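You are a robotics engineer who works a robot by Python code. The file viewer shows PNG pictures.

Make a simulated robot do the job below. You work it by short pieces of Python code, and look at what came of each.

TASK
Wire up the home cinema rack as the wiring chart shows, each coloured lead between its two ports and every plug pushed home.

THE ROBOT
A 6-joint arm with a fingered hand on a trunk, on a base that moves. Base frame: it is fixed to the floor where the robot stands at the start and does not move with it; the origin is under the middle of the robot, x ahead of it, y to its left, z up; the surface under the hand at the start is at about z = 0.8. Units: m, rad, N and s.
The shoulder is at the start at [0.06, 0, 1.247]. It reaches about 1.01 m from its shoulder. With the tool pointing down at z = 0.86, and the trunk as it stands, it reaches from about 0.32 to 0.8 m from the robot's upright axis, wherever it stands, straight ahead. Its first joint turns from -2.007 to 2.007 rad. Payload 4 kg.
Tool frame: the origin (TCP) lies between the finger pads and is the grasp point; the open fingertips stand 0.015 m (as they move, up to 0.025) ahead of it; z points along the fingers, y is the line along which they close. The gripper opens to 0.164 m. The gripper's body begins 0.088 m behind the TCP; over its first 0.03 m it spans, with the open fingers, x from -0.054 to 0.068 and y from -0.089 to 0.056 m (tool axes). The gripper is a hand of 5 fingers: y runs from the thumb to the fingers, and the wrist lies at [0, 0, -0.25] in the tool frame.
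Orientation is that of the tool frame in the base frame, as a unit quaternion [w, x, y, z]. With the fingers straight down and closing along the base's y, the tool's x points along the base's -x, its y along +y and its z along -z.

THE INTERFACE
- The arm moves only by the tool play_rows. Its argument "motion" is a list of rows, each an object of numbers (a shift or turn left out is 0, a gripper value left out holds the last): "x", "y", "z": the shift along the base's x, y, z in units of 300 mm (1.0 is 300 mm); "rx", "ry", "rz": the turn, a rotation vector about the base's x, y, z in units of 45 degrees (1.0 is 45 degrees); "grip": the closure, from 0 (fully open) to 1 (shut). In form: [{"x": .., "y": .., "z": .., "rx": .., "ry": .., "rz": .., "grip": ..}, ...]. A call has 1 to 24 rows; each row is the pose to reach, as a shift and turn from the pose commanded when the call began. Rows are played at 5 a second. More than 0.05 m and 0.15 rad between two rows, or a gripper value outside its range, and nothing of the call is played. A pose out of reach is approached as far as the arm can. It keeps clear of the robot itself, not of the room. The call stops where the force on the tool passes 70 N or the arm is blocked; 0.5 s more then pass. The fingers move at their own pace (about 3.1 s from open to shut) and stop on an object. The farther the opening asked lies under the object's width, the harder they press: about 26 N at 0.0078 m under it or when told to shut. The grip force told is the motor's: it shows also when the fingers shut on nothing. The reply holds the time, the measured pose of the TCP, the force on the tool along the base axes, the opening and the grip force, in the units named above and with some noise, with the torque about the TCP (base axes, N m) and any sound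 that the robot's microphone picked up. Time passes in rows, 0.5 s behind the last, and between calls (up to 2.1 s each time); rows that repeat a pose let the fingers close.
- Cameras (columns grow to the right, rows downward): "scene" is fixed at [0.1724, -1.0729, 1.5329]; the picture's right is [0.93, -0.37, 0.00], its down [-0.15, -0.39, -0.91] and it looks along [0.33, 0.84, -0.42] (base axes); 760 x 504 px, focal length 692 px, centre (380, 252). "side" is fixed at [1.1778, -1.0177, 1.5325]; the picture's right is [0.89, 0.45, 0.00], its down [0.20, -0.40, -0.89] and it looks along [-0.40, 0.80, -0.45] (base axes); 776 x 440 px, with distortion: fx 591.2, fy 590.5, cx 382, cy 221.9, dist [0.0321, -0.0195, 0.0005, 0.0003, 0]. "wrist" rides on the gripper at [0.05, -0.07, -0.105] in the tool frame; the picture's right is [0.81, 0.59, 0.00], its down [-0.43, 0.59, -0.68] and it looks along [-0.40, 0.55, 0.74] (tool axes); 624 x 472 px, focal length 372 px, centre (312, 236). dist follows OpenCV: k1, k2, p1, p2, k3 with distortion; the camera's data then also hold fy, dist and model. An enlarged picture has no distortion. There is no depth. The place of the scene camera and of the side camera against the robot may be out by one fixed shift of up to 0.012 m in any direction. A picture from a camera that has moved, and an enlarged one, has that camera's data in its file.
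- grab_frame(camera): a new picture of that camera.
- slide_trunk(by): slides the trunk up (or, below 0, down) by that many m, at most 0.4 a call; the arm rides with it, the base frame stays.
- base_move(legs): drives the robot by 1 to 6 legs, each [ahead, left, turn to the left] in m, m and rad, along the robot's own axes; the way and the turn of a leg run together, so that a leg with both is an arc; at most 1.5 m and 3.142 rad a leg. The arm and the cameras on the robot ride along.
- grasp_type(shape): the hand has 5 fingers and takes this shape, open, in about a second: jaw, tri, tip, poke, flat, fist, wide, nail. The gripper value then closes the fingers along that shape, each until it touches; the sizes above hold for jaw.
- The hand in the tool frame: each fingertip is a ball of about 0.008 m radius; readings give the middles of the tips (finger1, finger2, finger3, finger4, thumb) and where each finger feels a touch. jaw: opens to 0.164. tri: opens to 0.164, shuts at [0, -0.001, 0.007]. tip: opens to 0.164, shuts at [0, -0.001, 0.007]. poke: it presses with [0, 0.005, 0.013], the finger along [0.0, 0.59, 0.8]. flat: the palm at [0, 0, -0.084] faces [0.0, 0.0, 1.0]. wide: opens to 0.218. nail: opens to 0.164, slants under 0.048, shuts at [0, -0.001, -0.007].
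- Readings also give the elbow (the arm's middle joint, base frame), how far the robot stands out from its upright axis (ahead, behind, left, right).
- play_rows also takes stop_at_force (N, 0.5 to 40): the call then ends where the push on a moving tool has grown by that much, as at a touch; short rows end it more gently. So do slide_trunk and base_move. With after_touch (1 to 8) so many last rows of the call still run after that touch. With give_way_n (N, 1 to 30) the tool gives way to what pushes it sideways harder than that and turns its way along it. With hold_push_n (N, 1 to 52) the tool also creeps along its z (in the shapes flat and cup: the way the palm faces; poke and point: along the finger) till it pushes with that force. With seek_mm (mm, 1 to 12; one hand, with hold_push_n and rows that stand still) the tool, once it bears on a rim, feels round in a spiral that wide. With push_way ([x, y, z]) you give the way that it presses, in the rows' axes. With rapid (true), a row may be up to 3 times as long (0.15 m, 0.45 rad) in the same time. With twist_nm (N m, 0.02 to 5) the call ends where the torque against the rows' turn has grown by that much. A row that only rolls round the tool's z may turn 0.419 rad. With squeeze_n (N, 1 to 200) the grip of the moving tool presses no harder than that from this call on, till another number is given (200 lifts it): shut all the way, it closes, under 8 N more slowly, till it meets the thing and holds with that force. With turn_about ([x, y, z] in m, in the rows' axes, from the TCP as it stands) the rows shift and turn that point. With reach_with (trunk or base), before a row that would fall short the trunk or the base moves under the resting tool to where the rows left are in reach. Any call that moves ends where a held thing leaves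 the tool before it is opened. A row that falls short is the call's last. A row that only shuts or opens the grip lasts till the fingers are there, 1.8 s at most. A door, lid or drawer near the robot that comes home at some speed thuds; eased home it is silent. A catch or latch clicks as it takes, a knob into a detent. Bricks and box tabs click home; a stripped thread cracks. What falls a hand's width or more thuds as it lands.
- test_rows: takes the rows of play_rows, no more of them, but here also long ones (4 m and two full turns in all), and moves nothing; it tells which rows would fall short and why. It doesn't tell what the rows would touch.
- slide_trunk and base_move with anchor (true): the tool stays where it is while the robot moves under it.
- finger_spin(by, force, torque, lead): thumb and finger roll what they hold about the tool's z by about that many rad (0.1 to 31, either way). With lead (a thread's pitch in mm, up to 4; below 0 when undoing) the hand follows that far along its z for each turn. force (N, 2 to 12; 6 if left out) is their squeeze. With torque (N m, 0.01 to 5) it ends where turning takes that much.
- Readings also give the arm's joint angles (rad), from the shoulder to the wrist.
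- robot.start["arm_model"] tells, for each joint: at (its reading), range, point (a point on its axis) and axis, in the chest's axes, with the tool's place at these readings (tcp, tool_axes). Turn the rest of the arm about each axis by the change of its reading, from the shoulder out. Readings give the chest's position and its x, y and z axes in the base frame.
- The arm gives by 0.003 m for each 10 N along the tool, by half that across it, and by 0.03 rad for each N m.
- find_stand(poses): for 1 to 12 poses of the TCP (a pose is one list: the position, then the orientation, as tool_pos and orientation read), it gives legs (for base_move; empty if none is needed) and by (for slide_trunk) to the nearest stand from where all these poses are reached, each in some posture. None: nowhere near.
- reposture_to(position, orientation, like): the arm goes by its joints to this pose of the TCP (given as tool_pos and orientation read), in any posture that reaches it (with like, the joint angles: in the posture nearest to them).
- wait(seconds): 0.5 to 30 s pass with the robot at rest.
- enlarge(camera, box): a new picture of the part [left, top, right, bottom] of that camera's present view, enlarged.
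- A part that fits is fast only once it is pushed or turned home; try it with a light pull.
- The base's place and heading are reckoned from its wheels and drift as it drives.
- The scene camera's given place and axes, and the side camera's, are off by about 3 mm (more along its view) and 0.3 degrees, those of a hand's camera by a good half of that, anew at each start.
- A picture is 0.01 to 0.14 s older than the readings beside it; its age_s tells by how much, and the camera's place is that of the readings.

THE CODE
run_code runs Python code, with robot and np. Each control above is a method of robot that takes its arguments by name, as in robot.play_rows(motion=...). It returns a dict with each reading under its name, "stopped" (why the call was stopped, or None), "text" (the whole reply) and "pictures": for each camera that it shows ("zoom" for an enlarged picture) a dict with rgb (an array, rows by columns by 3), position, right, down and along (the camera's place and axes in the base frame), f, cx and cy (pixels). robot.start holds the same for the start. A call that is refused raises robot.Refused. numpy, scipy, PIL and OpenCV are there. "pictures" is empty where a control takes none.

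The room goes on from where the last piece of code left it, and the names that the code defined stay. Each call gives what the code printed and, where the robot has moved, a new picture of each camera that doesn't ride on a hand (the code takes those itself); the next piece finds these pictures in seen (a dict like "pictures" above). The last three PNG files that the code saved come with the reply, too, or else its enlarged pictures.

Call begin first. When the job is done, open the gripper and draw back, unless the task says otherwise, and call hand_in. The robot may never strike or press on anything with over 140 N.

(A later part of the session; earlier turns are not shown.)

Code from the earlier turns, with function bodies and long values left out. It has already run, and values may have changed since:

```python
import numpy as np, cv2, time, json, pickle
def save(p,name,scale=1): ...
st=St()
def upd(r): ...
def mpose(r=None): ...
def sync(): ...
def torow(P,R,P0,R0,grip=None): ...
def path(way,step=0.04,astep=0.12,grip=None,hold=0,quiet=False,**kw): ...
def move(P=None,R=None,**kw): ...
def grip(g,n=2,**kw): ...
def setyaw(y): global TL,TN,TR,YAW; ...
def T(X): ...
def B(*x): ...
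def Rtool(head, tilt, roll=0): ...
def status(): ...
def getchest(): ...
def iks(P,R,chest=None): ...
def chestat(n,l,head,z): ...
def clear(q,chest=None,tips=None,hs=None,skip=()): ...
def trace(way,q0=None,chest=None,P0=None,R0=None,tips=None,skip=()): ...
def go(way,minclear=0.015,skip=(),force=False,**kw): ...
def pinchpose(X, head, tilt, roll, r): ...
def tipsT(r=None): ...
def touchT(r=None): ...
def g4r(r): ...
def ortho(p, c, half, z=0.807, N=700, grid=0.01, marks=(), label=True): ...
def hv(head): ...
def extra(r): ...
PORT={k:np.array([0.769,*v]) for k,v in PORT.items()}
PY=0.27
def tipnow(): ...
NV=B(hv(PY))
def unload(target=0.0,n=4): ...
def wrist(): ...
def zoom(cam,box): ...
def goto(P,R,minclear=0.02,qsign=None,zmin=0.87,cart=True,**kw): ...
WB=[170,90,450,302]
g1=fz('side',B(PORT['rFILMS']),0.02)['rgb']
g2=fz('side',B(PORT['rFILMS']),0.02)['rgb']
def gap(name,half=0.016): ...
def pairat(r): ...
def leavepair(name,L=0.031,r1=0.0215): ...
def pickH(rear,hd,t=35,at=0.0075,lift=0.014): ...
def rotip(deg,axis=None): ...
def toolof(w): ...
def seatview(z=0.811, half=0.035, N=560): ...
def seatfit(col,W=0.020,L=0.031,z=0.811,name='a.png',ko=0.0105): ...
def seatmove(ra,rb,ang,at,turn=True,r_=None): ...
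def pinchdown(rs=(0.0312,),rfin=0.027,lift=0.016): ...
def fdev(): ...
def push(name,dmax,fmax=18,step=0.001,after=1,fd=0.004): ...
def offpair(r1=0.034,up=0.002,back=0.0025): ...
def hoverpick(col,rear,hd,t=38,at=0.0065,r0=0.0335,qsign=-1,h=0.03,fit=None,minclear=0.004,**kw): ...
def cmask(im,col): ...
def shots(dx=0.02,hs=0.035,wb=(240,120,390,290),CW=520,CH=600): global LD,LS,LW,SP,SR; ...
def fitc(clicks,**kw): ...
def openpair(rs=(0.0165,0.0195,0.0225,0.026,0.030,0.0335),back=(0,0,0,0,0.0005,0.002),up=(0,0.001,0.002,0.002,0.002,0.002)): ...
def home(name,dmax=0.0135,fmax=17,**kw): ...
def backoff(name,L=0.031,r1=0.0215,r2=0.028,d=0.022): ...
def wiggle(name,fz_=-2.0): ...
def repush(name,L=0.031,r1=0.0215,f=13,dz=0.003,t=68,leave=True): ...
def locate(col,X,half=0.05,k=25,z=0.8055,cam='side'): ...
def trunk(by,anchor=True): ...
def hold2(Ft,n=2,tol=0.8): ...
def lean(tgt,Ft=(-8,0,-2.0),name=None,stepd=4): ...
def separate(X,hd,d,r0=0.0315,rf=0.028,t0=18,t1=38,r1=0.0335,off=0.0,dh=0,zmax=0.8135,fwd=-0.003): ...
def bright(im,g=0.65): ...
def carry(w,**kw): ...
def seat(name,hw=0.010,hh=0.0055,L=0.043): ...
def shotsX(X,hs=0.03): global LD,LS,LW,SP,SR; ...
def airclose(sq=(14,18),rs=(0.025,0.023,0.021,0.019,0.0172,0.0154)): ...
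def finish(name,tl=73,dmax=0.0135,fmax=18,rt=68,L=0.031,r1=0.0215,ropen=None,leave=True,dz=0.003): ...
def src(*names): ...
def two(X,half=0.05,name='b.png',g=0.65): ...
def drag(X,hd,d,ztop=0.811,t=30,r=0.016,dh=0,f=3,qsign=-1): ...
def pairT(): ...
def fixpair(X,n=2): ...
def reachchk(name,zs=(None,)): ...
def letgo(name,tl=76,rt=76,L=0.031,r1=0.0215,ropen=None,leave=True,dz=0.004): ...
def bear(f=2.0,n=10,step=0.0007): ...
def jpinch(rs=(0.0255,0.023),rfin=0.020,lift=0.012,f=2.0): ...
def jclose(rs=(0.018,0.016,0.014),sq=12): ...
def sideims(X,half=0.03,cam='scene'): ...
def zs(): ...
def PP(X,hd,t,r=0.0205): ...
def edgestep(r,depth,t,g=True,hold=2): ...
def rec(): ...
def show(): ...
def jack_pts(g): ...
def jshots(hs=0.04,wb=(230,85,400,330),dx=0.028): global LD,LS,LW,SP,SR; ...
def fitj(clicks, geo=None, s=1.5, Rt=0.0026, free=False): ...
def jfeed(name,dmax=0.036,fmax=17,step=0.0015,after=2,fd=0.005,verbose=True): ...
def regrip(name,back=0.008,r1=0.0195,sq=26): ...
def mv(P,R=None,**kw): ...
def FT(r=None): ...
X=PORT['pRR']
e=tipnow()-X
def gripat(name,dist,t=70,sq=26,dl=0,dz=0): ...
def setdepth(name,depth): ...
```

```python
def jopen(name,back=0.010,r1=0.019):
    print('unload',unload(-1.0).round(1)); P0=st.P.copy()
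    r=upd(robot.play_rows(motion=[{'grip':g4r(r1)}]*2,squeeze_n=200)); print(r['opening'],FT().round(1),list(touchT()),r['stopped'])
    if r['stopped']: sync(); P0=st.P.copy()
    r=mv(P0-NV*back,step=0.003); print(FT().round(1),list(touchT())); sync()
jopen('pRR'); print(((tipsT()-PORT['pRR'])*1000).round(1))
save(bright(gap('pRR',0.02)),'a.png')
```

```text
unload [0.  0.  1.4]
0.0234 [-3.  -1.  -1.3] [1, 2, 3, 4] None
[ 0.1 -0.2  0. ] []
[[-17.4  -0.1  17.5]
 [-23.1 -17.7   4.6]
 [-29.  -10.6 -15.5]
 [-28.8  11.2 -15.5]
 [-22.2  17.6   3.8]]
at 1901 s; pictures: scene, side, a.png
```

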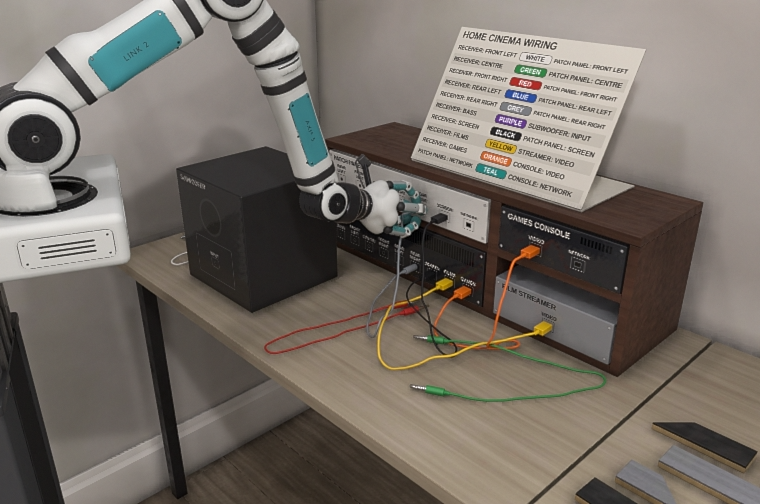

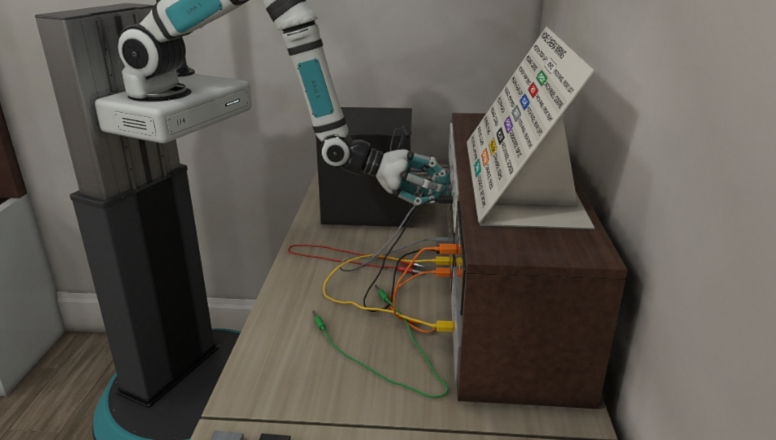

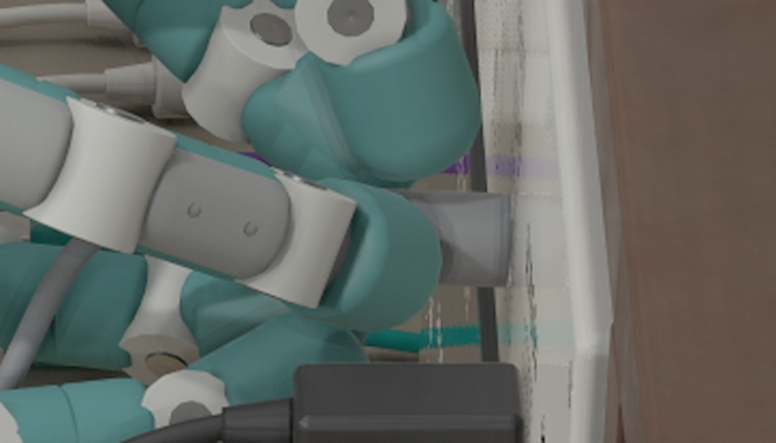

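```python
def gripat(name,dist,t=70,sq=26,dl=0,dz=0):
    X=PORT[name]; R=Rtool(PY,t,-72); C=B(X-hv(PY)*dist+[0,dl,dz]); P=C-R@np.array([0,0,0.005])
    sync(); tr=trace([(P,R)]); print(tr['margin'],tr['clear'])
    if tr['margin']<0.02: raise Exception('range')
    mv(P,R,step=0.004,astep=0.05); e=P-mpose()[0]
    if np.abs(e).max()>0.0008: mv(st.P+e); st.P=P
    print('off',(T(e)*1000).round(1),FT().round(1),touchT())
    r=upd(robot.play_rows(motion=[{'grip':1.0}]*3,squeeze_n=10)); r=upd(robot.play_rows(motion=[{'grip':1.0}]*4,squeeze_n=sq)); print(r['opening'],r['grip_force'],FT().round(1),{k:((np.array(v)-X)*1000).round(1).tolist() for k,v in touchT().items()})
    st.f0=np.array(st.r['fingertips']); st.d=R.T@NV; return R
def jleave(name,r2=0.026):
    X=PORT[name]; R=st.R.copy(); C=T(st.P+R@np.array([0,0,0.005]))
    mv(st.P+TN*(X[0]-0.036-C[0]),step=0.003,hold=1); g=gap(name,0.024)
    mv(st.P-NV*0.008+[0,0,0.003],grip=g4r(r2),step=0.003,hold=2)
    r=move(st.P+B(-0.014,0,0.045),step=0.005,stop_at_force=4,quiet=True); print('left',r['stopped'],touchT()); seat(name,0.007,0.007); return g
gripat('pRR',0.0225); setdepth('pRR',0.030)
jfeed('pRR',dmax=0.035,fmax=14.5,after=4); jopen('pRR',back=0.006); g=jleave('pRR')
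save(bright(np.hstack([g,gap('pRR',0.024)])),'a.png'); status()
```

```text
0.47 {'rack': (0.004, 'tip'), 'chart': (0.052, 'knuckle'), 'pl_pSCR': (0.015, 'knuckle')}
off [ 1.3 -0.1  0.4] [-0.3 -0.8  0.2] {}
0.007 26.2 [0.4 1.1 1. ] {1: [-16.7, -2.9, 7.4], 2: [-20.0, -8.8, 3.1], 3: [-23.4, -6.1, -5.0], 4: [-24.1, 1.9, -3.7], 5: [-19.1, 4.6, 2.0]}
30.1 [-1.3, 0.9, 1.9] | 30.6 [-2.6, -0.3, 2.0] | 30.7 [-4.4, 0.5, 0.7] | 30.7 [-5.2, -0.5, 0.9] | 30.9 [-8.9, -0.8, 1.5] | 31.0 [-10.3, 0.2, 0.1] | 31.0 [-10.0, 0.3, -0.2] | 31.2 [-12.7, 0.5, 1.2] | 31.3 [-14.1, -0.4, 0.2] | 31.3 [-15.3, 0.2, -0.0] limit fdev 1.3
unload [ 0.2 -0.6  2.6]
0.0218 [-1.2 -0.8  0.1] [] None
[-0.4 -0.4  0.4] []
left None {}
T [ 0.7055 -0.1263  1.0426] q [-0.196, 0.819, 0.029, 0.538] F [0.1, -1.3, 0.2] open 0.0342 gf 0.0 J [-0.134, 0.754, 0.0, 2.091, -0.295, -0.937, 1.974] base [0.0003, -0.0001, 0.005] trunk [-0.803, 0.187]
at 1924 s; pictures: scene, side, a.png
```

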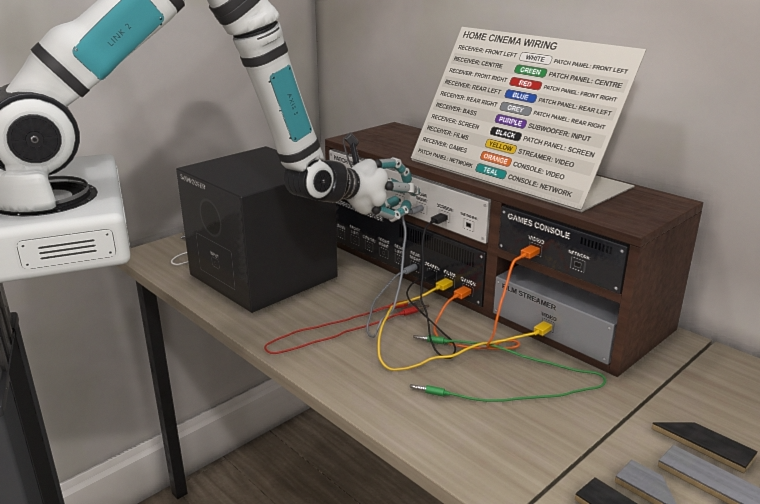

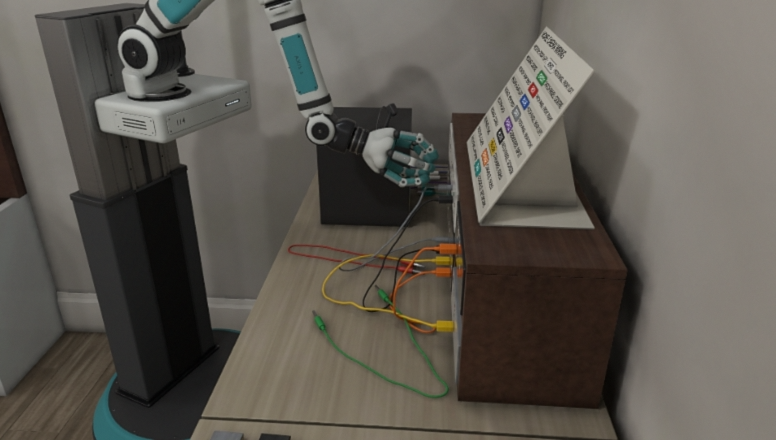

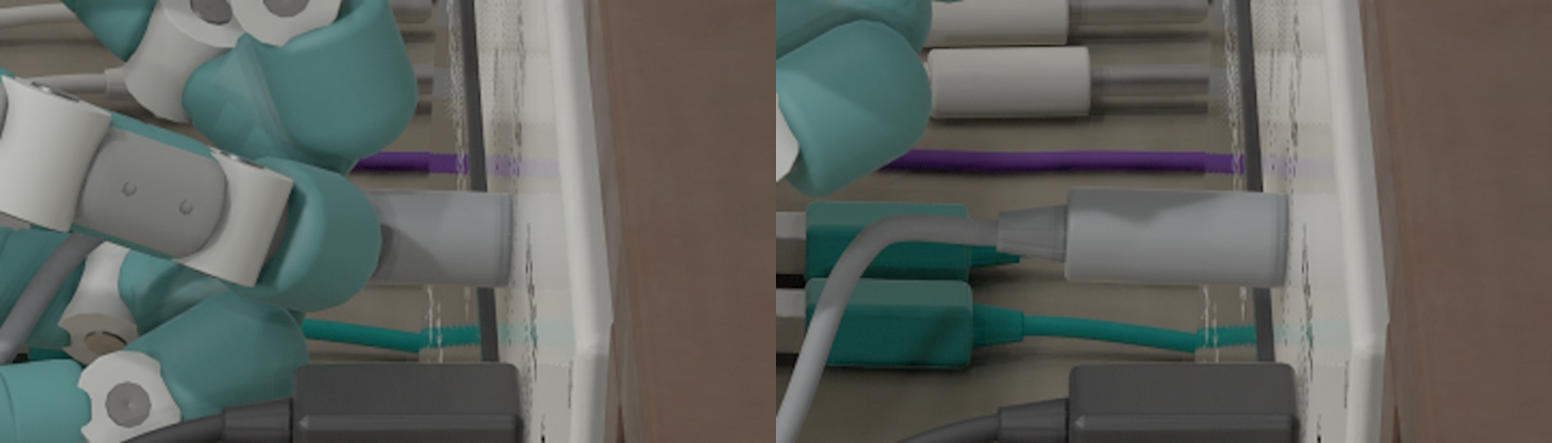

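```python
go([(st.P+B(-0.10,0,0.04),st.R)],step=0.025,minclear=0.004)
grip(0.0,2,squeeze_n=200)
R=Rtool(30,35,-72); P=B(0.60,0.30,1.16)
print([(m,q.round(2).tolist()) for m,q in iks(P,R)])
goto(P,R,qsign=None,minclear=0.03,zmin=1.15,hold=2)
w=wrist(); save(bright(w['rgb']),'a.png'); save(bright(ortho(w,(0.70,0.36),0.36,z=0.803,N=900,grid=0.05),0.7),'b.png'); status()
```

```text
[(0.64, [-0.93, 0.34, 0.0, 1.93, -0.04, 0.26, 1.94]), (-0.24, [-0.93, 0.34, 0.0, 1.93, 3.1, -0.26, -1.2])]
T [0.599  0.2997 1.1602] q [-0.175, 0.912, 0.277, 0.248] F [0.0, -0.8, 0.2] open 0.1635 gf 0.0 J [-0.918, 0.328, 0.0, 1.943, -0.014, 0.253, 1.909] base [0.0003, -0.0001, 0.005] trunk [-0.803, 0.187]
at 1934 s; pictures: scene, side, a.png, b.png
```

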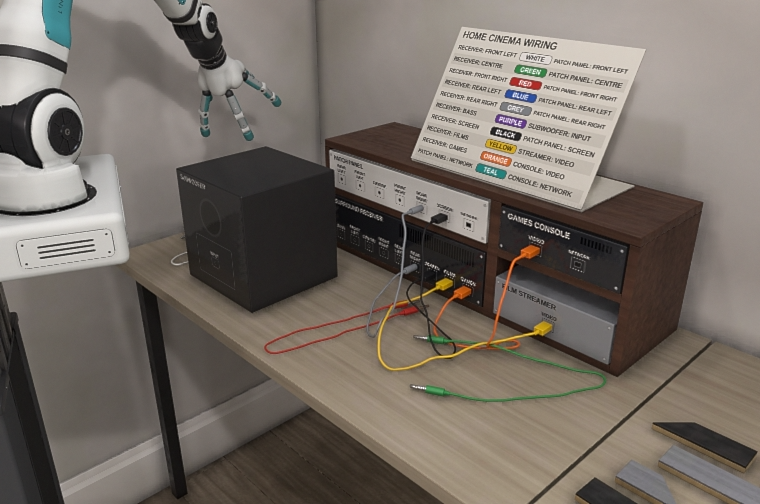

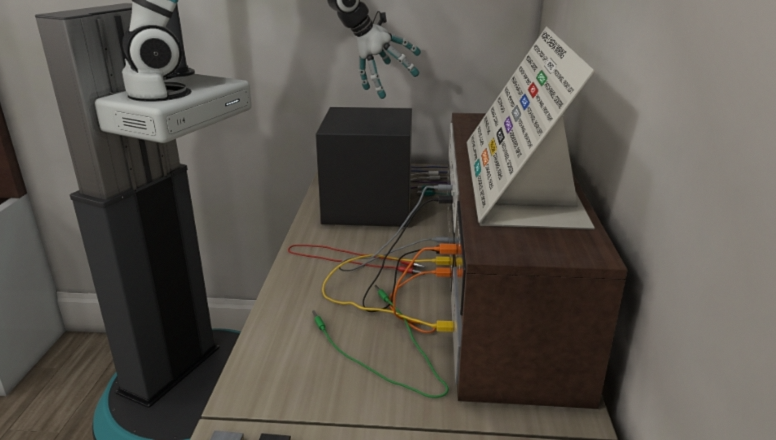

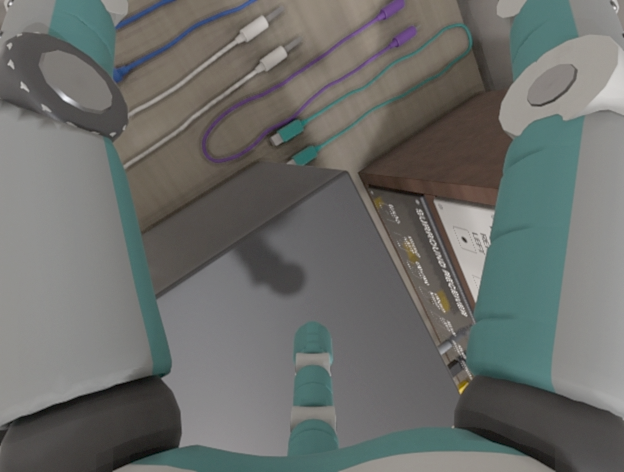

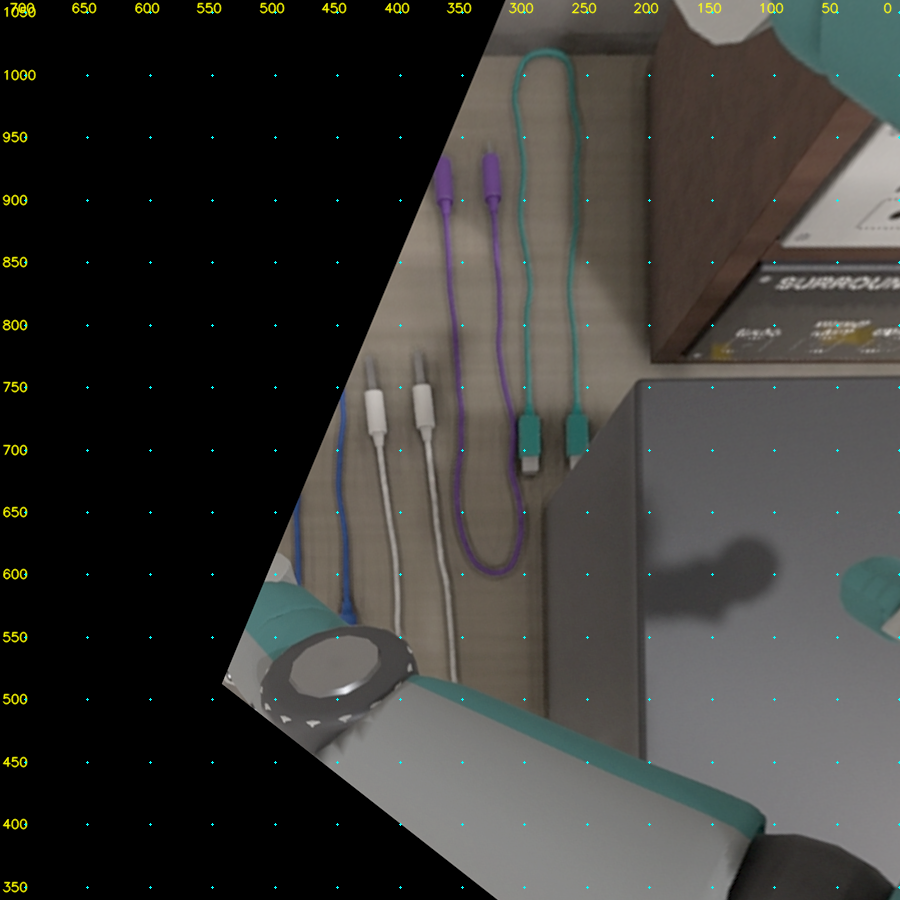

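```python
print([k for k in st.r.keys()])
def tipsfor(r): 
    return np.array([[r*np.cos(a),r*np.sin(a),0.007] for a in np.radians([-18,54,126,198,270])])
def chk(P,R,ch,r=0.028,skip=('table',)):
    o=[]
    for m,q in iks(P,R,ch):
        if m<0.02: continue
        cl=clear(q,chest=ch,tips=tipsfor(r),skip=skip); k=min(cl,key=lambda k:cl[k][0]) if cl else None
        o.append((round(cl[k][0],3) if k else 0.1,k and k+':'+cl[k][1],m,int(np.sign(q[5]))))
    return max(o) if o else None
for nm,bs in (('S1',(0,0,-22)),('A',(0,0.2,0)),('B',(0.08,0.22,0)),('C',(0.15,0.2,0))):
  for z in (1.27,1.44):
    ch=chestat(bs[0],bs[1],bs[2],z); o=[]
    for X,hd_,t,roll in (((0.712,0.297),0,15,-72),((0.712,0.297),-20,22,-72),((0.72,0.297),180,15,72),((0.55,0.44),0,25,-72),((0.55,0.44),0,25,0),((0.725,0.381),0,38,-72)):
        P,R=pinchpose(B(X[0],X[1],0.808),hd_,t,roll,0.028); o.append(chk(P,R,ch))
    print(nm,z,o)
```

```text
['stopped', 'text', 'time', 'tool_pos', 'orientation', 'force', 'mean force', 'moment', 'opening', 'grip_force', 'shape', 'fingertips', 'joint angles', 'elbow', "joints allow a turn about the tool's z of", 'trunk travel left (down, up)', 'robot x, y, heading', 'stands out', 'chest position', 'chest axes', 'pictures']
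S1 1.27 [(-0.043, 'sub:wrist', 0.49, 1), (-0.021, 'sub:fore', 0.22, -1), None, (0.036, 'lwall:cam', 0.51, -1), (0.053, 'lwall:knuckle', 0.72, 1), (0.014, 'sub:fore', 0.78, -1)]
S1 1.44 [None, None, None, (0.035, 'lwall:cam', 0.12, 1), (0.051, 'lwall:knuckle', 0.72, 1), None]
A 1.27 [(-0.045, 'sub:wrist', 0.86, 1), (-0.02, 'sub:wrist', 0.41, -1), (0.002, 'sub:fore', 0.17, 1), (0.035, 'lwall:cam', 0.71, 1), (0.052, 'lwall:knuckle', 0.71, 1), (0.036, 'sub:wrist', 1.07, -1)]
A 1.44 [(-0.044, 'sub:wrist', 0.81, 1), (-0.02, 'sub:wrist', 0.46, -1), None, (0.034, 'lwall:cam', 1.08, -1), (0.051, 'lwall:knuckle', 0.59, 1), (0.037, 'sub:wrist', 1.01, -1)]
B 1.27 [(-0.044, 'sub:wrist', 0.76, 1), (-0.017, 'sub:wrist', 0.85, -1), (0.009, 'sub:knuckle', 0.47, 1), (0.035, 'lwall:cam', 0.48, 1), (0.052, 'lwall:knuckle', 0.48, 1), (0.039, 'sub:wrist', 0.77, -1)]
B 1.44 [(-0.043, 'sub:wrist', 0.61, 1), (-0.022, 'sub:wrist', 1.21, -1), (0.004, 'sub:knuckle', 0.46, 1), (0.034, 'lwall:cam', 0.32, 1), (0.05, 'lwall:knuckle', 0.32, 1), (0.04, 'sub:wrist', 0.94, -1)]
C 1.27 [(-0.044, 'sub:wrist', 0.67, -1), (-0.019, 'sub:wrist', 0.64, 1), (0.007, 'sub:knuckle', 0.64, 1), (0.037, 'lwall:cam', 0.36, 1), (0.054, 'lwall:knuckle', 0.36, 1), (0.038, 'sub:wrist', 0.59, -1)]
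C 1.44 [(-0.044, 'sub:wrist', 1.04, -1), (-0.02, 'sub:wrist', 1.0, -1), (0.009, 'sub:knuckle', 0.71, 1), (0.035, 'lwall:cam', 0.73, -1), (0.038, 'lwall:upper', 0.35, 1), (0.039, 'sub:wrist', 0.8, -1)]
at 1934 s; pictures: none, as the robot has not moved
```

```python
FI={108:0,36:1,-36:2,-108:3,180:4}
def fing(X,hd,t,roll=-108,r=0.02):
    R=Rtool(hd,t,roll); return B(X)-R@tipsfor(r)[FI[roll]],R
ch=getchest()
for X in ((0.615,0.327),(0.44,0.375),(0.37,0.30),(0.368,0.15),(0.368,0.0),(0.37,-0.3),(0.42,-0.63)):
    best=[]
    for roll in (-108,-36,36):
        for hd_ in (-90,-60,-30,0,30,60):
            for t in (24,32):
                P,R=fing((X[0],X[1],0.808),hd_,t,roll); c=chk(P,R,ch,0.02)
                if c: best.append((min(c[0],0.04),min(c[2],0.5),roll,hd_,t,c[3],c[1]))
    best.sort(reverse=True); print(X,best[:7])
```

```text
(0.615, 0.327) [(0.002, 0.16, 36, -90, 24, 1, 'sub:knuckle'), (0.0, 0.16, -108, -90, 24, 1, 'sub:knuckle'), (-0.001, 0.5, -36, -30, 32, 1, 'sub:knuckle'), (-0.001, 0.5, -108, -30, 32, -1, 'sub:knuckle'), (-0.002, 0.16, -108, -60, 32, 1, 'sub:knuckle'), (-0.003, 0.37, 36, -60, 32, 1, 'sub:cam'), (-0.006, 0.5, -36, -30, 24, 1, 'sub:knuckle')]
(0.44, 0.375) [(0.04, 0.5, -36, -30, 32, 1, 'sub:knuckle'), (0.04, 0.5, -108, -30, 32, -1, 'sub:knuckle'), (0.036, 0.5, 36, -60, 24, 1, 'sub:knuckle'), (0.036, 0.5, -36, 0, 32, 1, 'sub:knuckle'), (0.036, 0.5, -36, -30, 24, 1, 'sub:knuckle'), (0.036, 0.5, -108, 0, 32, -1, 'sub:knuckle'), (0.036, 0.5, -108, -30, 24, -1, 'sub:knuckle')]
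(0.37, 0.3) [(0.016, 0.5, -108, -30, 24, -1, 'sub:knuckle'), (0.015, 0.5, 36, -30, 32, 1, 'sub:tip'), (0.015, 0.5, 36, -30, 24, 1, 'sub:knuckle'), (0.015, 0.5, -108, -30, 32, 1, 'sub:tip'), (0.01, 0.5, 36, -90, 24, 1, 'sub:knuckle'), (0.01, 0.47, 36, -90, 32, 1, 'sub:knuckle'), (0.01, 0.47, -36, -90, 32, 1, 'sub:knuckle')]
(0.368, 0.15) [(0.011, 0.17, 36, 0, 32, 1, 'sub:knuckle'), (0.011, 0.17, -108, 0, 32, 1, 'sub:knuckle'), (0.005, 0.2, 36, 0, 24, 1, 'sub:knuckle'), (0.005, 0.2, -108, 0, 24, 1, 'sub:knuckle'), (0.001, 0.18, -36, 60, 32, 1, 'sub:knuckle'), (0.001, 0.18, -108, 60, 32, 1, 'sub:knuckle'), (-0.0, 0.45, 36, -60, 32, 1, 'sub:knuckle')]
(0.368, 0.0) [(0.019, 0.1, 36, 30, 24, 1, 'sub:tip'), (0.019, 0.1, -108, 30, 24, 1, 'sub:tip'), (0.019, 0.07, 36, 30, 32, 1, 'sub:tip'), (0.019, 0.07, -108, 30, 32, 1, 'sub:tip'), (0.012, 0.11, 36, -30, 24, 1, 'sub:knuckle'), (0.012, 0.11, -36, -30, 24, 1, 'sub:knuckle'), (0.011, 0.18, 36, 60, 32, 1, 'sub:knuckle')]
(0.37, -0.3) [(0.04, 0.5, 36, 60, 32, -1, 'pl_cVID:cam'), (0.04, 0.5, 36, 60, 24, 1, 'pl_cVID:cam'), (0.04, 0.5, 36, 30, 32, 1, 'sub:knuckle'), (0.04, 0.5, 36, 30, 24, 1, 'sub:knuckle'), (0.04, 0.5, -36, 60, 32, 1, 'sub:cam'), (0.04, 0.5, -36, 60, 24, 1, 'sub:cam'), (0.04, 0.5, -36, 30, 32, 1, 'sub:knuckle')]
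(0.42, -0.63) [(0.04, 0.5, 36, 0, 32, 1, 'pl_sVID:knuckle'), (0.04, 0.5, 36, 0, 24, 1, 'pl_sVID:knuckle'), (0.04, 0.5, 36, -30, 32, 1, 'pl_sVID:knuckle'), (0.04, 0.5, 36, -60, 32, 1, 'pl_sVID:knuckle'), (0.04, 0.5, 36, -60, 24, 1, 'pl_sVID:knuckle'), (0.04, 0.5, 36, -90, 32, 1, 'pl_cVID:wrist'), (0.04, 0.5, 36, -90, 24, 1, 'pl_cVID:wrist')]
at 1934 s; pictures: none, as the robot has not moved
```

```python
def tracefrom(way,ch=None,r=0.0155,qs=-1,skip=('table',)):
    ch=getchest() if ch is None else ch; o=[]
    for m,q in iks(*way[0],ch):
        if np.sign(q[5])==qs and m>0: o.append(trace(way[1:],q0=q,chest=ch,P0=way[0][0],R0=way[0][1],tips=tipsfor(r),skip=skip))
    return o
rr=0.0155
for roll in (-108,-36,36):
  for t in (30,36):
    pts=[(0.45,0.375,-30),(0.385,0.37,-30),(0.362,0.30,-20),(0.362,0.15,-5),(0.362,0.0,0),(0.375,-0.15,10),(0.40,-0.35,0),(0.43,-0.62,-20)]
    way=[fing((a,b,0.808),h,t,roll,rr) for a,b,h in pts]
    for qs in (-1,1):
        print(roll,t,qs,[(x['margin'],x['maxstep'],x['clear']) for x in tracefrom(way,r=rr,qs=qs)])
```

```text
-108 30 -1 [(0.03, 0.14, {'sub': (0.015, 'knuckle')})]
-108 30 1 [(-2.42, 0.14, {'sub': (0.015, 'knuckle')})]
-108 36 -1 [(0.02, 0.13, {'sub': (0.021, 'knuckle'), 'lwall': (0.05, 'wrist')})]
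-108 36 1 [(-2.08, 0.13, {'sub': (0.021, 'knuckle'), 'lwall': (0.05, 'wrist')})]
-36 30 -1 [(-0.99, 0.14, {'sub': (-0.003, 'cam')})]
-36 30 1 [(-2.42, 0.14, {'sub': (-0.003, 'cam')})]
-36 36 -1 [(-0.64, 0.13, {'sub': (0.014, 'cam'), 'lwall': (0.05, 'wrist')})]
-36 36 1 [(-2.08, 0.13, {'sub': (0.014, 'cam'), 'lwall': (0.05, 'wrist')})]
36 30 -1 []
36 30 1 [(-2.42, 0.14, {'sub': (0.015, 'knuckle')})]
36 36 -1 []
36 36 1 [(-2.08, 0.13, {'sub': (0.021, 'knuckle'), 'lwall': (0.05, 'wrist')})]
at 1934 s; pictures: none, as the robot has not moved
```

```python
grip(g4r(rr),2); trunk(0.08,anchor=False)
S=zoom('side',[240,170,520,330]); a=bright(ortho(S,(0.54,-0.18),0.24,z=0.803,N=720,grid=0.04),0.75)
S2=zoom('scene',[130,215,250,295]); b=bright(ortho(S2,(0.44,0.37),0.10,z=0.803,N=720,grid=0.02),0.75)
save(np.hstack([a,b]),'a.png')
```

```text
None []
chest [0.0008, 0.0021, 1.3555] [-0.918, 0.33, 0.0, 1.943, -0.014, 0.251, 1.909]
at 1939 s; pictures: scene, side, a.png
```

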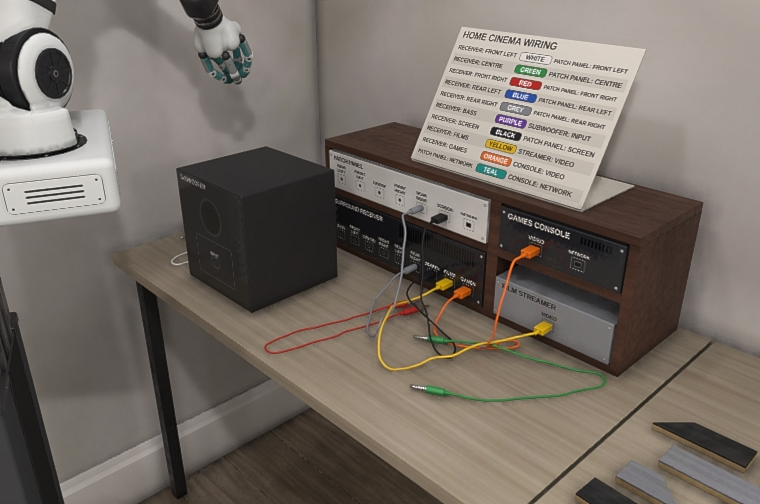

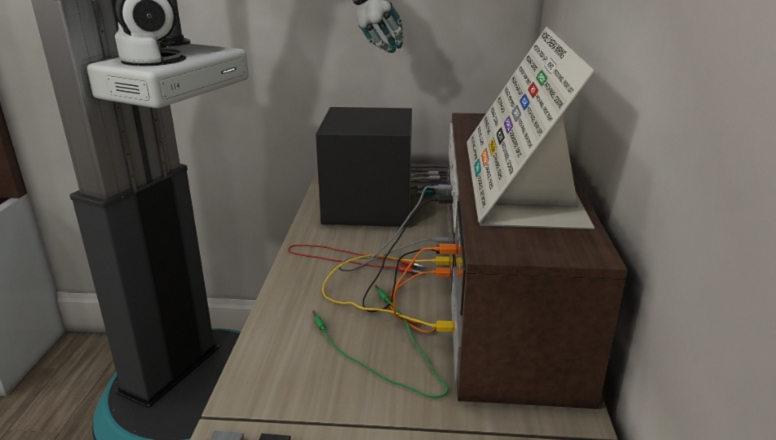

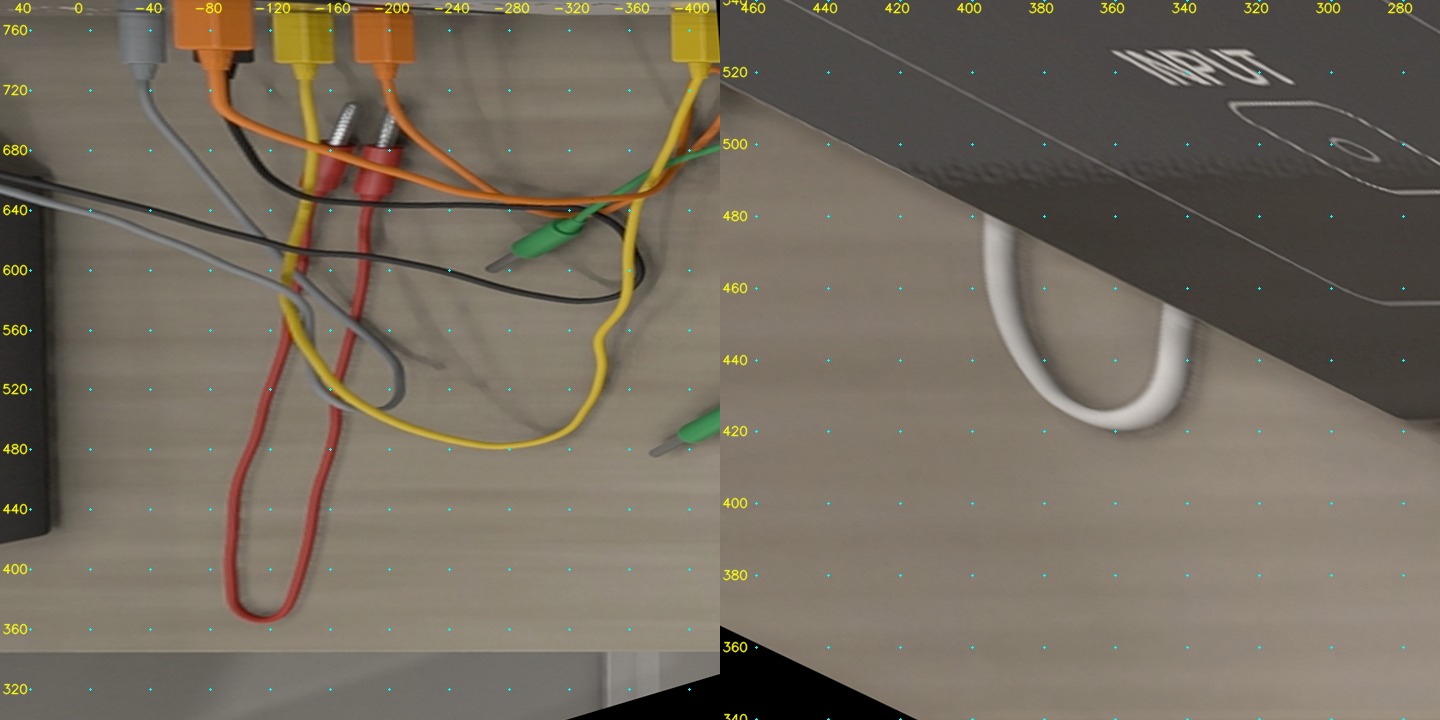

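```python
def fhover(X,hd,t=32,roll=-108,h=0.03,qsign=-1,zmin=0.875,minclear=0.008,hi=0.07):
    if abs(st.r['opening']-(2*rr-0.016))>0.003: grip(g4r(rr),2,squeeze_n=200)
    P,R=fing((X[0],X[1],0.808),hd,t,roll,rr)
    goto(P+[0,0,hi],R,qsign=qsign,minclear=minclear,zmin=zmin)
    go([(P+[0,0,h],R)],step=0.015,hold=2,minclear=0.004,skip=('table',)); sync()
def fdown(X,roll=-108,f=1.5):
    i=FI[roll]; e=np.array(X)[:2]-tipsT()[i][:2]; z=tipsT()[i][2]
    mv(st.P+B(e[0],e[1],0.813-z),step=0.006); F=bear(f,12,0.001); print('down',F.round(1),tipsT()[i].round(4),touchT())
    if tipsT()[i][2]>0.8125: move(st.P+[0,0,0.02]); raise Exception('finger high')
def fdrag(pts,t=32,roll=-108,step=0.012,f=2.0,minclear=0.005):
    i=FI[roll]; sync(); off=st.R.T@(B(tipsT()[i])-st.P); z=tipsT()[i][2]
    for a,b,h in pts:
        sync(); z=tipsT()[i][2]; R=Rtool(h,t,roll); w=[(B(a,b,z)-R@off,R)]; tr=trace(w,skip=('table',))
        if tr['margin']<0.015 or any(v[0]<minclear for v in tr['clear'].values()): raise Exception('bad %s'%tr)
        r=path(w,step=step,astep=0.06,hold=2,quiet=True,hold_push_n=f,push_way=[0,0,-1]); F=FT(r); print(tipsT()[i].round(3),F.round(1),list(touchT()),r['stopped'] or '',extra(r) or '')
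        if np.hypot(F[0],F[1])>6: raise Exception('side force')
    sync()
def fup(h=0.05): sync(); move(st.P+[0,0,h],step=0.01,quiet=True)
fhover((0.39,-0.117),20); fdown((0.39,-0.117))
fdrag([(0.39,-0.085,35),(0.415,-0.055,45),(0.465,-0.038,55)]); fup(0.08)
S=zoom('side',[240,170,520,330]); save(bright(ortho(S,(0.54,-0.18),0.24,z=0.803,N=720,grid=0.04),0.75),'a.png')
```

```text
down [-0.4  0.3  3.6] [ 0.3897 -0.1179  0.8071] {4: [0.3899, -0.1182, 0.8]}
[ 0.389 -0.085  0.809] [ 0.2 -1.2  2.5] [4]  
[ 0.415 -0.057  0.806] [-0.9 -0.3  1.6] []  
[ 0.464 -0.038  0.808] [-1.   0.3  2.6] [4]
at 1964 s; pictures: scene, side, a.png
```

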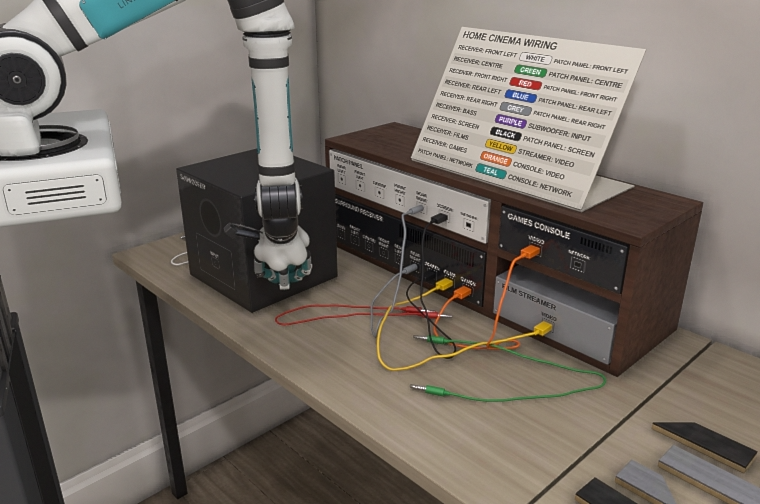

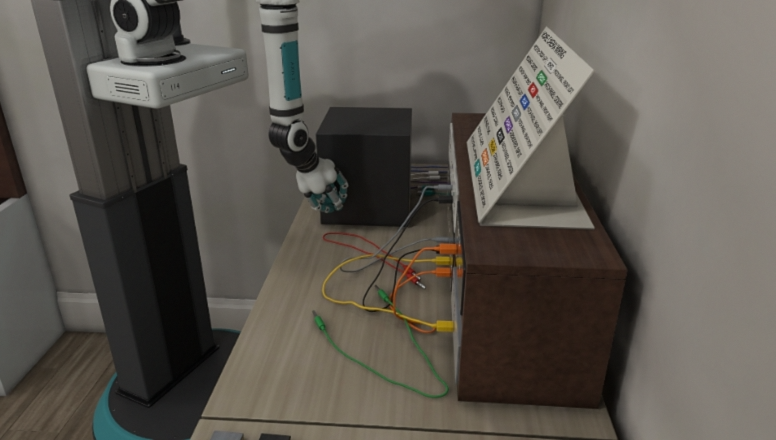

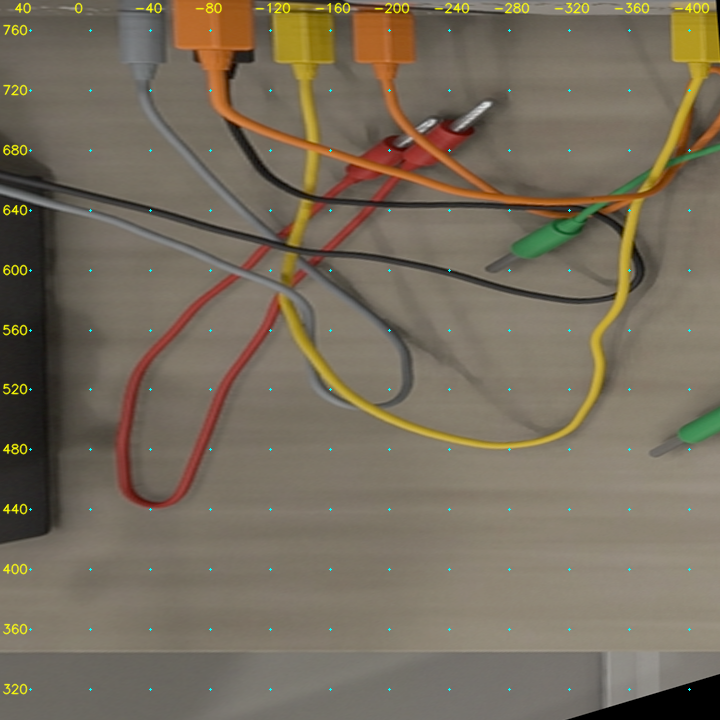

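```python
fhover((0.447,0.368),-30,zmin=0.88); fdown((0.447,0.368))
fdrag([(0.385,0.365,-30),(0.366,0.32,-25),(0.363,0.25,-15),(0.363,0.15,-5),(0.363,0.05,0)])
save(bright(zoom('scene',[100,190,340,350])['rgb'],0.75),'a.png')
```

```text
Traceback (most recent call last):
  File "code251", line 1, in <module>
    fhover((0.447,0.368),-30,zmin=0.88); fdown((0.447,0.368))
    ~~~~~~^^^^^^^^^^^^^^^^^^^^^^^^^^^^^
  File "code250", line 4, in fhover
    goto(P+[0,0,hi],R,qsign=qsign,minclear=minclear,zmin=zmin)
    ~~~~^^^^^^^^^^^^^^^^^^^^^^^^^^^^^^^^^^^^^^^^^^^^^^^^^^^^^^
Exception: no way {'q': array([-1.39,  1.16,  0.  ,  1.57,  2.11, -0.67,  0.56]), 'margin': 0.27, 'maxstep': 0.17, 'err': 0.0, 'clear': {'sub': (-0.077, 'knuckle')}} [(0.56, array([-1.39,  1.16,  0.  ,  1.57,  2.11, -0.67,  0.56])), (0.42, array([-1.39,  1.16,  0.  ,  1.57, -1.03,  0.67, -2.58]))]
at 1964 s; pictures: none, as the robot has not moved
```

```python
def fway(pts,z=0.86,t=32,roll=-108): return [fing((a,b,z),h,t,roll,rr) for a,b,h in pts]
TOLEFT=[(0.36,-0.04,15),(0.35,0.05,0),(0.345,0.15,-5),(0.35,0.30,-20),(0.385,0.37,-30)]
w=fway(TOLEFT+[(0.447,0.368,-30)]); print(trace(w))
go(w,step=0.03,astep=0.1,hold=2,minclear=0.012); sync(); fdown((0.447,0.368))
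fdrag([(0.385,0.365,-30),(0.366,0.32,-25),(0.363,0.25,-15),(0.363,0.15,-5),(0.363,0.05,0)])
save(bright(zoom('scene',[100,190,340,350])['rgb'],0.75),'a.png')
```

```text
{'q': array([-1.39,  1.21,  0.  ,  1.54,  2.1 , -0.66,  0.58]), 'margin': 0.08, 'maxstep': 0.14, 'err': 0.0, 'clear': {'table': (0.052, 'tip'), 'sub': (0.022, 'knuckle')}}
  > ["out of reach, approached as far as the arm can: row 11 (row 11: the arm would meet the robot's body; short by 0.011 m and 0.017 rad)"]
  OFF [ 0.0549 -0.1325  0.0014] 0.18380836132299488
Traceback (most recent call last):
  File "code252", line 4, in <module>
    go(w,step=0.03,astep=0.1,hold=2,minclear=0.012); sync(); fdown((0.447,0.368))
    ~~^^^^^^^^^^^^^^^^^^^^^^^^^^^^^^^^^^^^^^^^^^^^^
Exception: stopped off
at 1966 s; pictures: scene, side
```

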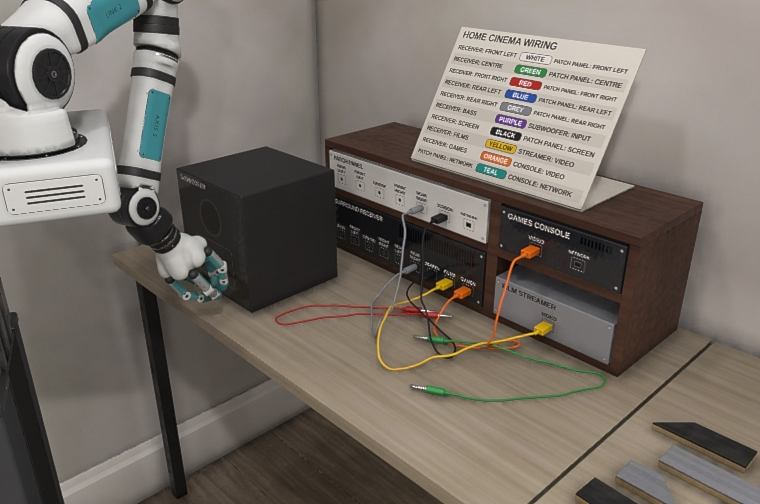

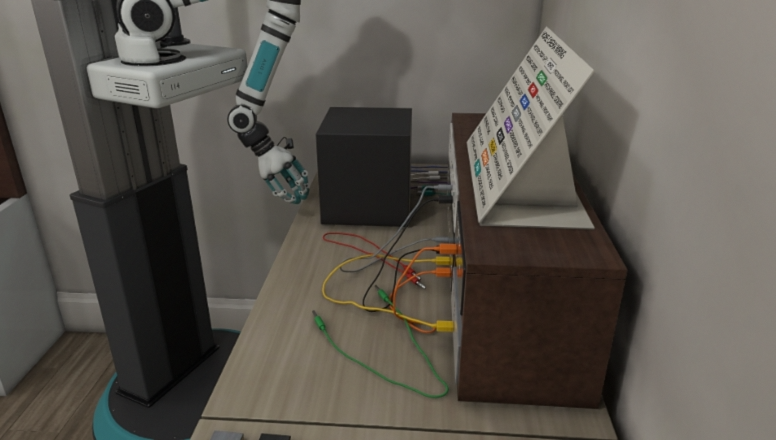

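```python
sync(); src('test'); trunk(0.08,anchor=True)
def rtest(way):
    rows=[torow(P,R,st.P,st.R) for P,R in way]
    r=robot.test_rows(motion=rows); return r['text'][:600]
print(rtest(fway([(0.355,0.13,-5),(0.355,0.2,-10),(0.355,0.30,-20),(0.385,0.37,-30),(0.447,0.368,-30)],z=0.85)+fway([(0.447,0.368,-30),(0.385,0.365,-30),(0.366,0.32,-25),(0.363,0.25,-15),(0.363,0.15,-5),(0.363,0.1,0),(0.363,0.05,0),(0.363,0.0,0),(0.363,-0.1,5),(0.363,-0.2,5),(0.363,-0.3,0)],z=0.808)))
```

```text
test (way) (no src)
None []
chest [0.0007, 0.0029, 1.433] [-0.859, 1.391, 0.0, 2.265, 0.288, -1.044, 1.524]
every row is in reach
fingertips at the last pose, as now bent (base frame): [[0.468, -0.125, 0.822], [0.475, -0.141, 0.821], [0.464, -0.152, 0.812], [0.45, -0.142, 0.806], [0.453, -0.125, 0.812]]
at 1969 s; pictures: scene, side
```

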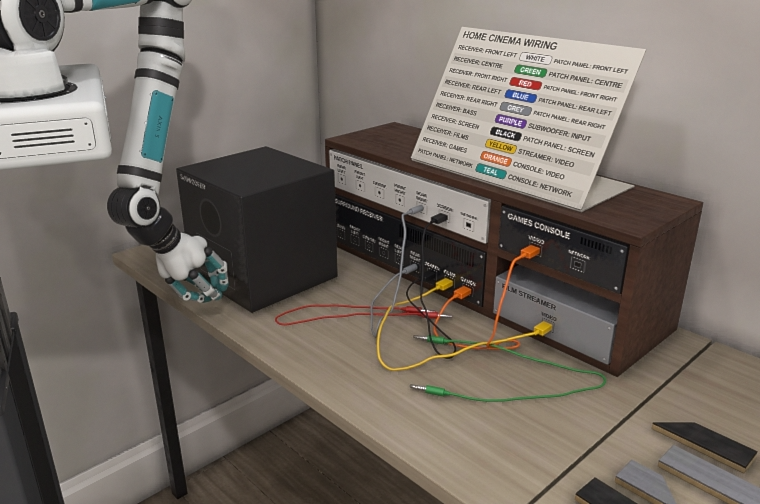

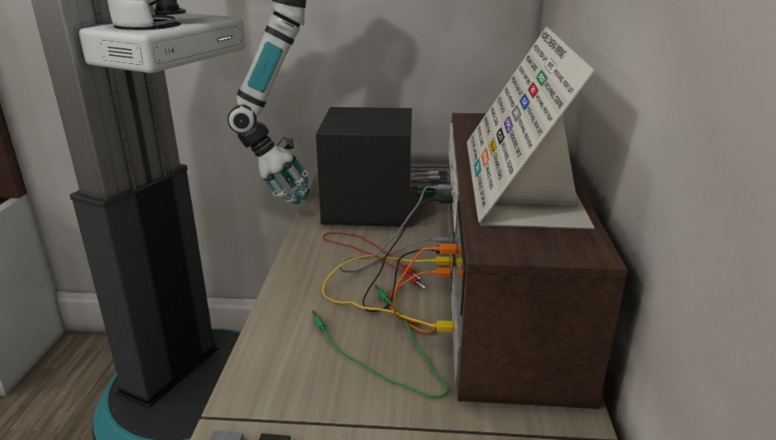

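```python
w=fway([(0.355,0.13,-5),(0.355,0.2,-10),(0.355,0.30,-20),(0.385,0.37,-30),(0.447,0.368,-30)],z=0.85); print(trace(w))
go(w,step=0.03,astep=0.1,hold=2,minclear=0.012); sync(); fdown((0.447,0.368))
fdrag([(0.385,0.365,-30),(0.366,0.32,-25),(0.363,0.25,-15),(0.363,0.15,-5),(0.363,0.05,0),(0.363,-0.03,0)])
save(bright(zoom('scene',[100,190,340,350])['rgb'],0.75),'a.png')
```

```text
{'q': array([-1.39,  1.44,  0.  ,  1.34,  2.06, -0.64,  0.63]), 'margin': 0.33, 'maxstep': 0.15, 'err': 0.0, 'clear': {'table': (0.042, 'tip'), 'sub': (0.025, 'knuckle')}}
down [-1.4  0.3  3.3] [0.4502 0.3672 0.8084] {4: [0.4499, 0.3685, 0.8007]}
[0.383 0.362 0.809] [0.6 0.6 2.6] [4]  
[0.365 0.321 0.807] [0.4 0.8 2.5] [4]  
[0.366 0.249 0.808] [-0.2  0.8  1.7] [4]  
[0.364 0.15  0.808] [0.2 1.  2.4] [4]  
[0.363 0.048 0.809] [0.1 0.4 1.5] [4]  
[ 0.364 -0.031  0.807] [-0.5  1.   2.6] [4]
at 1998 s; pictures: scene, side, a.png
```

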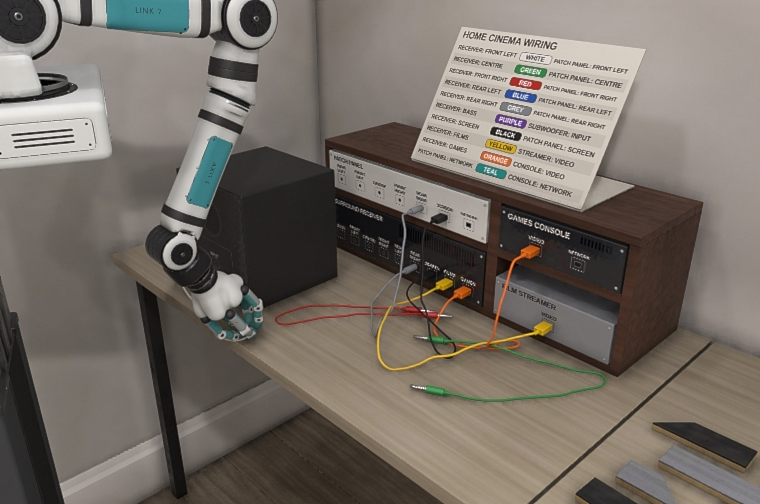

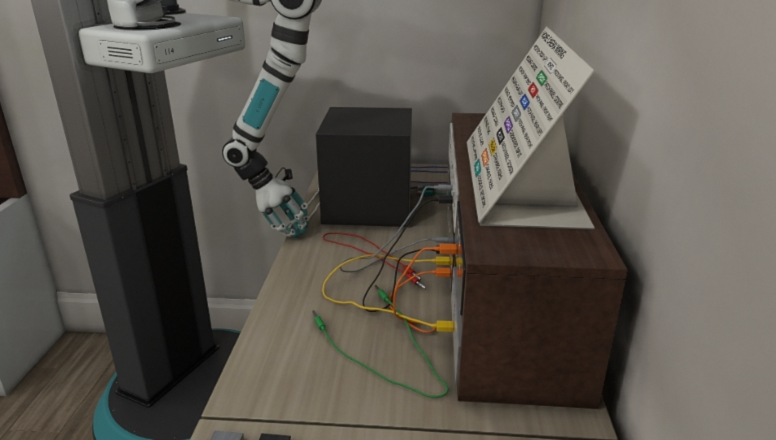

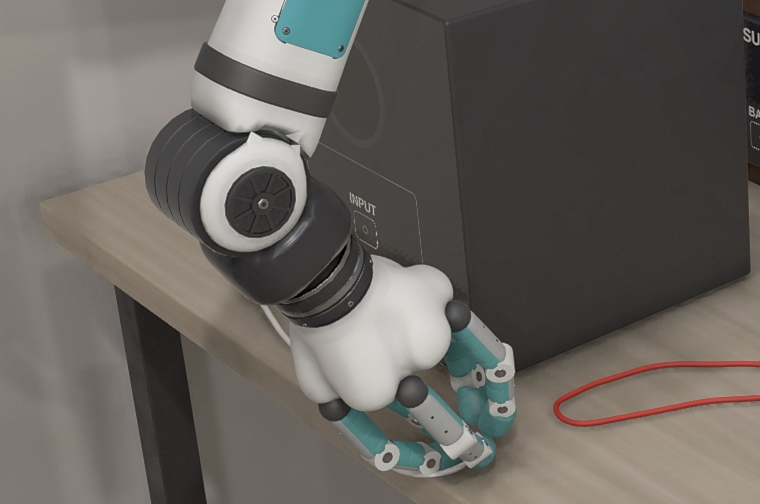

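```python
fdrag([(0.368,-0.15,3),(0.372,-0.30,0),(0.378,-0.42,-10),(0.385,-0.50,-20)])
mv(st.P+B(0,0.008,0.002)); fup(0.03); trunk(-0.17,anchor=True)
def mapR(c=(0.53,-0.36),half=0.32,name='a.png',N=900):
    S=zoom('side',[150,160,620,427]); save(bright(ortho(S,c,half,z=0.803,N=N,grid=0.04),0.75),name)
mapR()
```

```text
[ 0.369 -0.15   0.807] [0.1 1.1 1.8] [4]  
[ 0.373 -0.299  0.808] [-0.5  1.5  3.3] [4]  
[ 0.38  -0.42   0.808] [0.2 0.9 1.6] [4]  
[ 0.388 -0.501  0.807] [0.1 1.5 3. ] [4]  
None []
chest [0.0011, -0.0006, 1.2663] [0.717, 0.958, 0.0, 1.864, -1.285, -0.384, 1.854]
at 2019 s; pictures: scene, side, a.png
```

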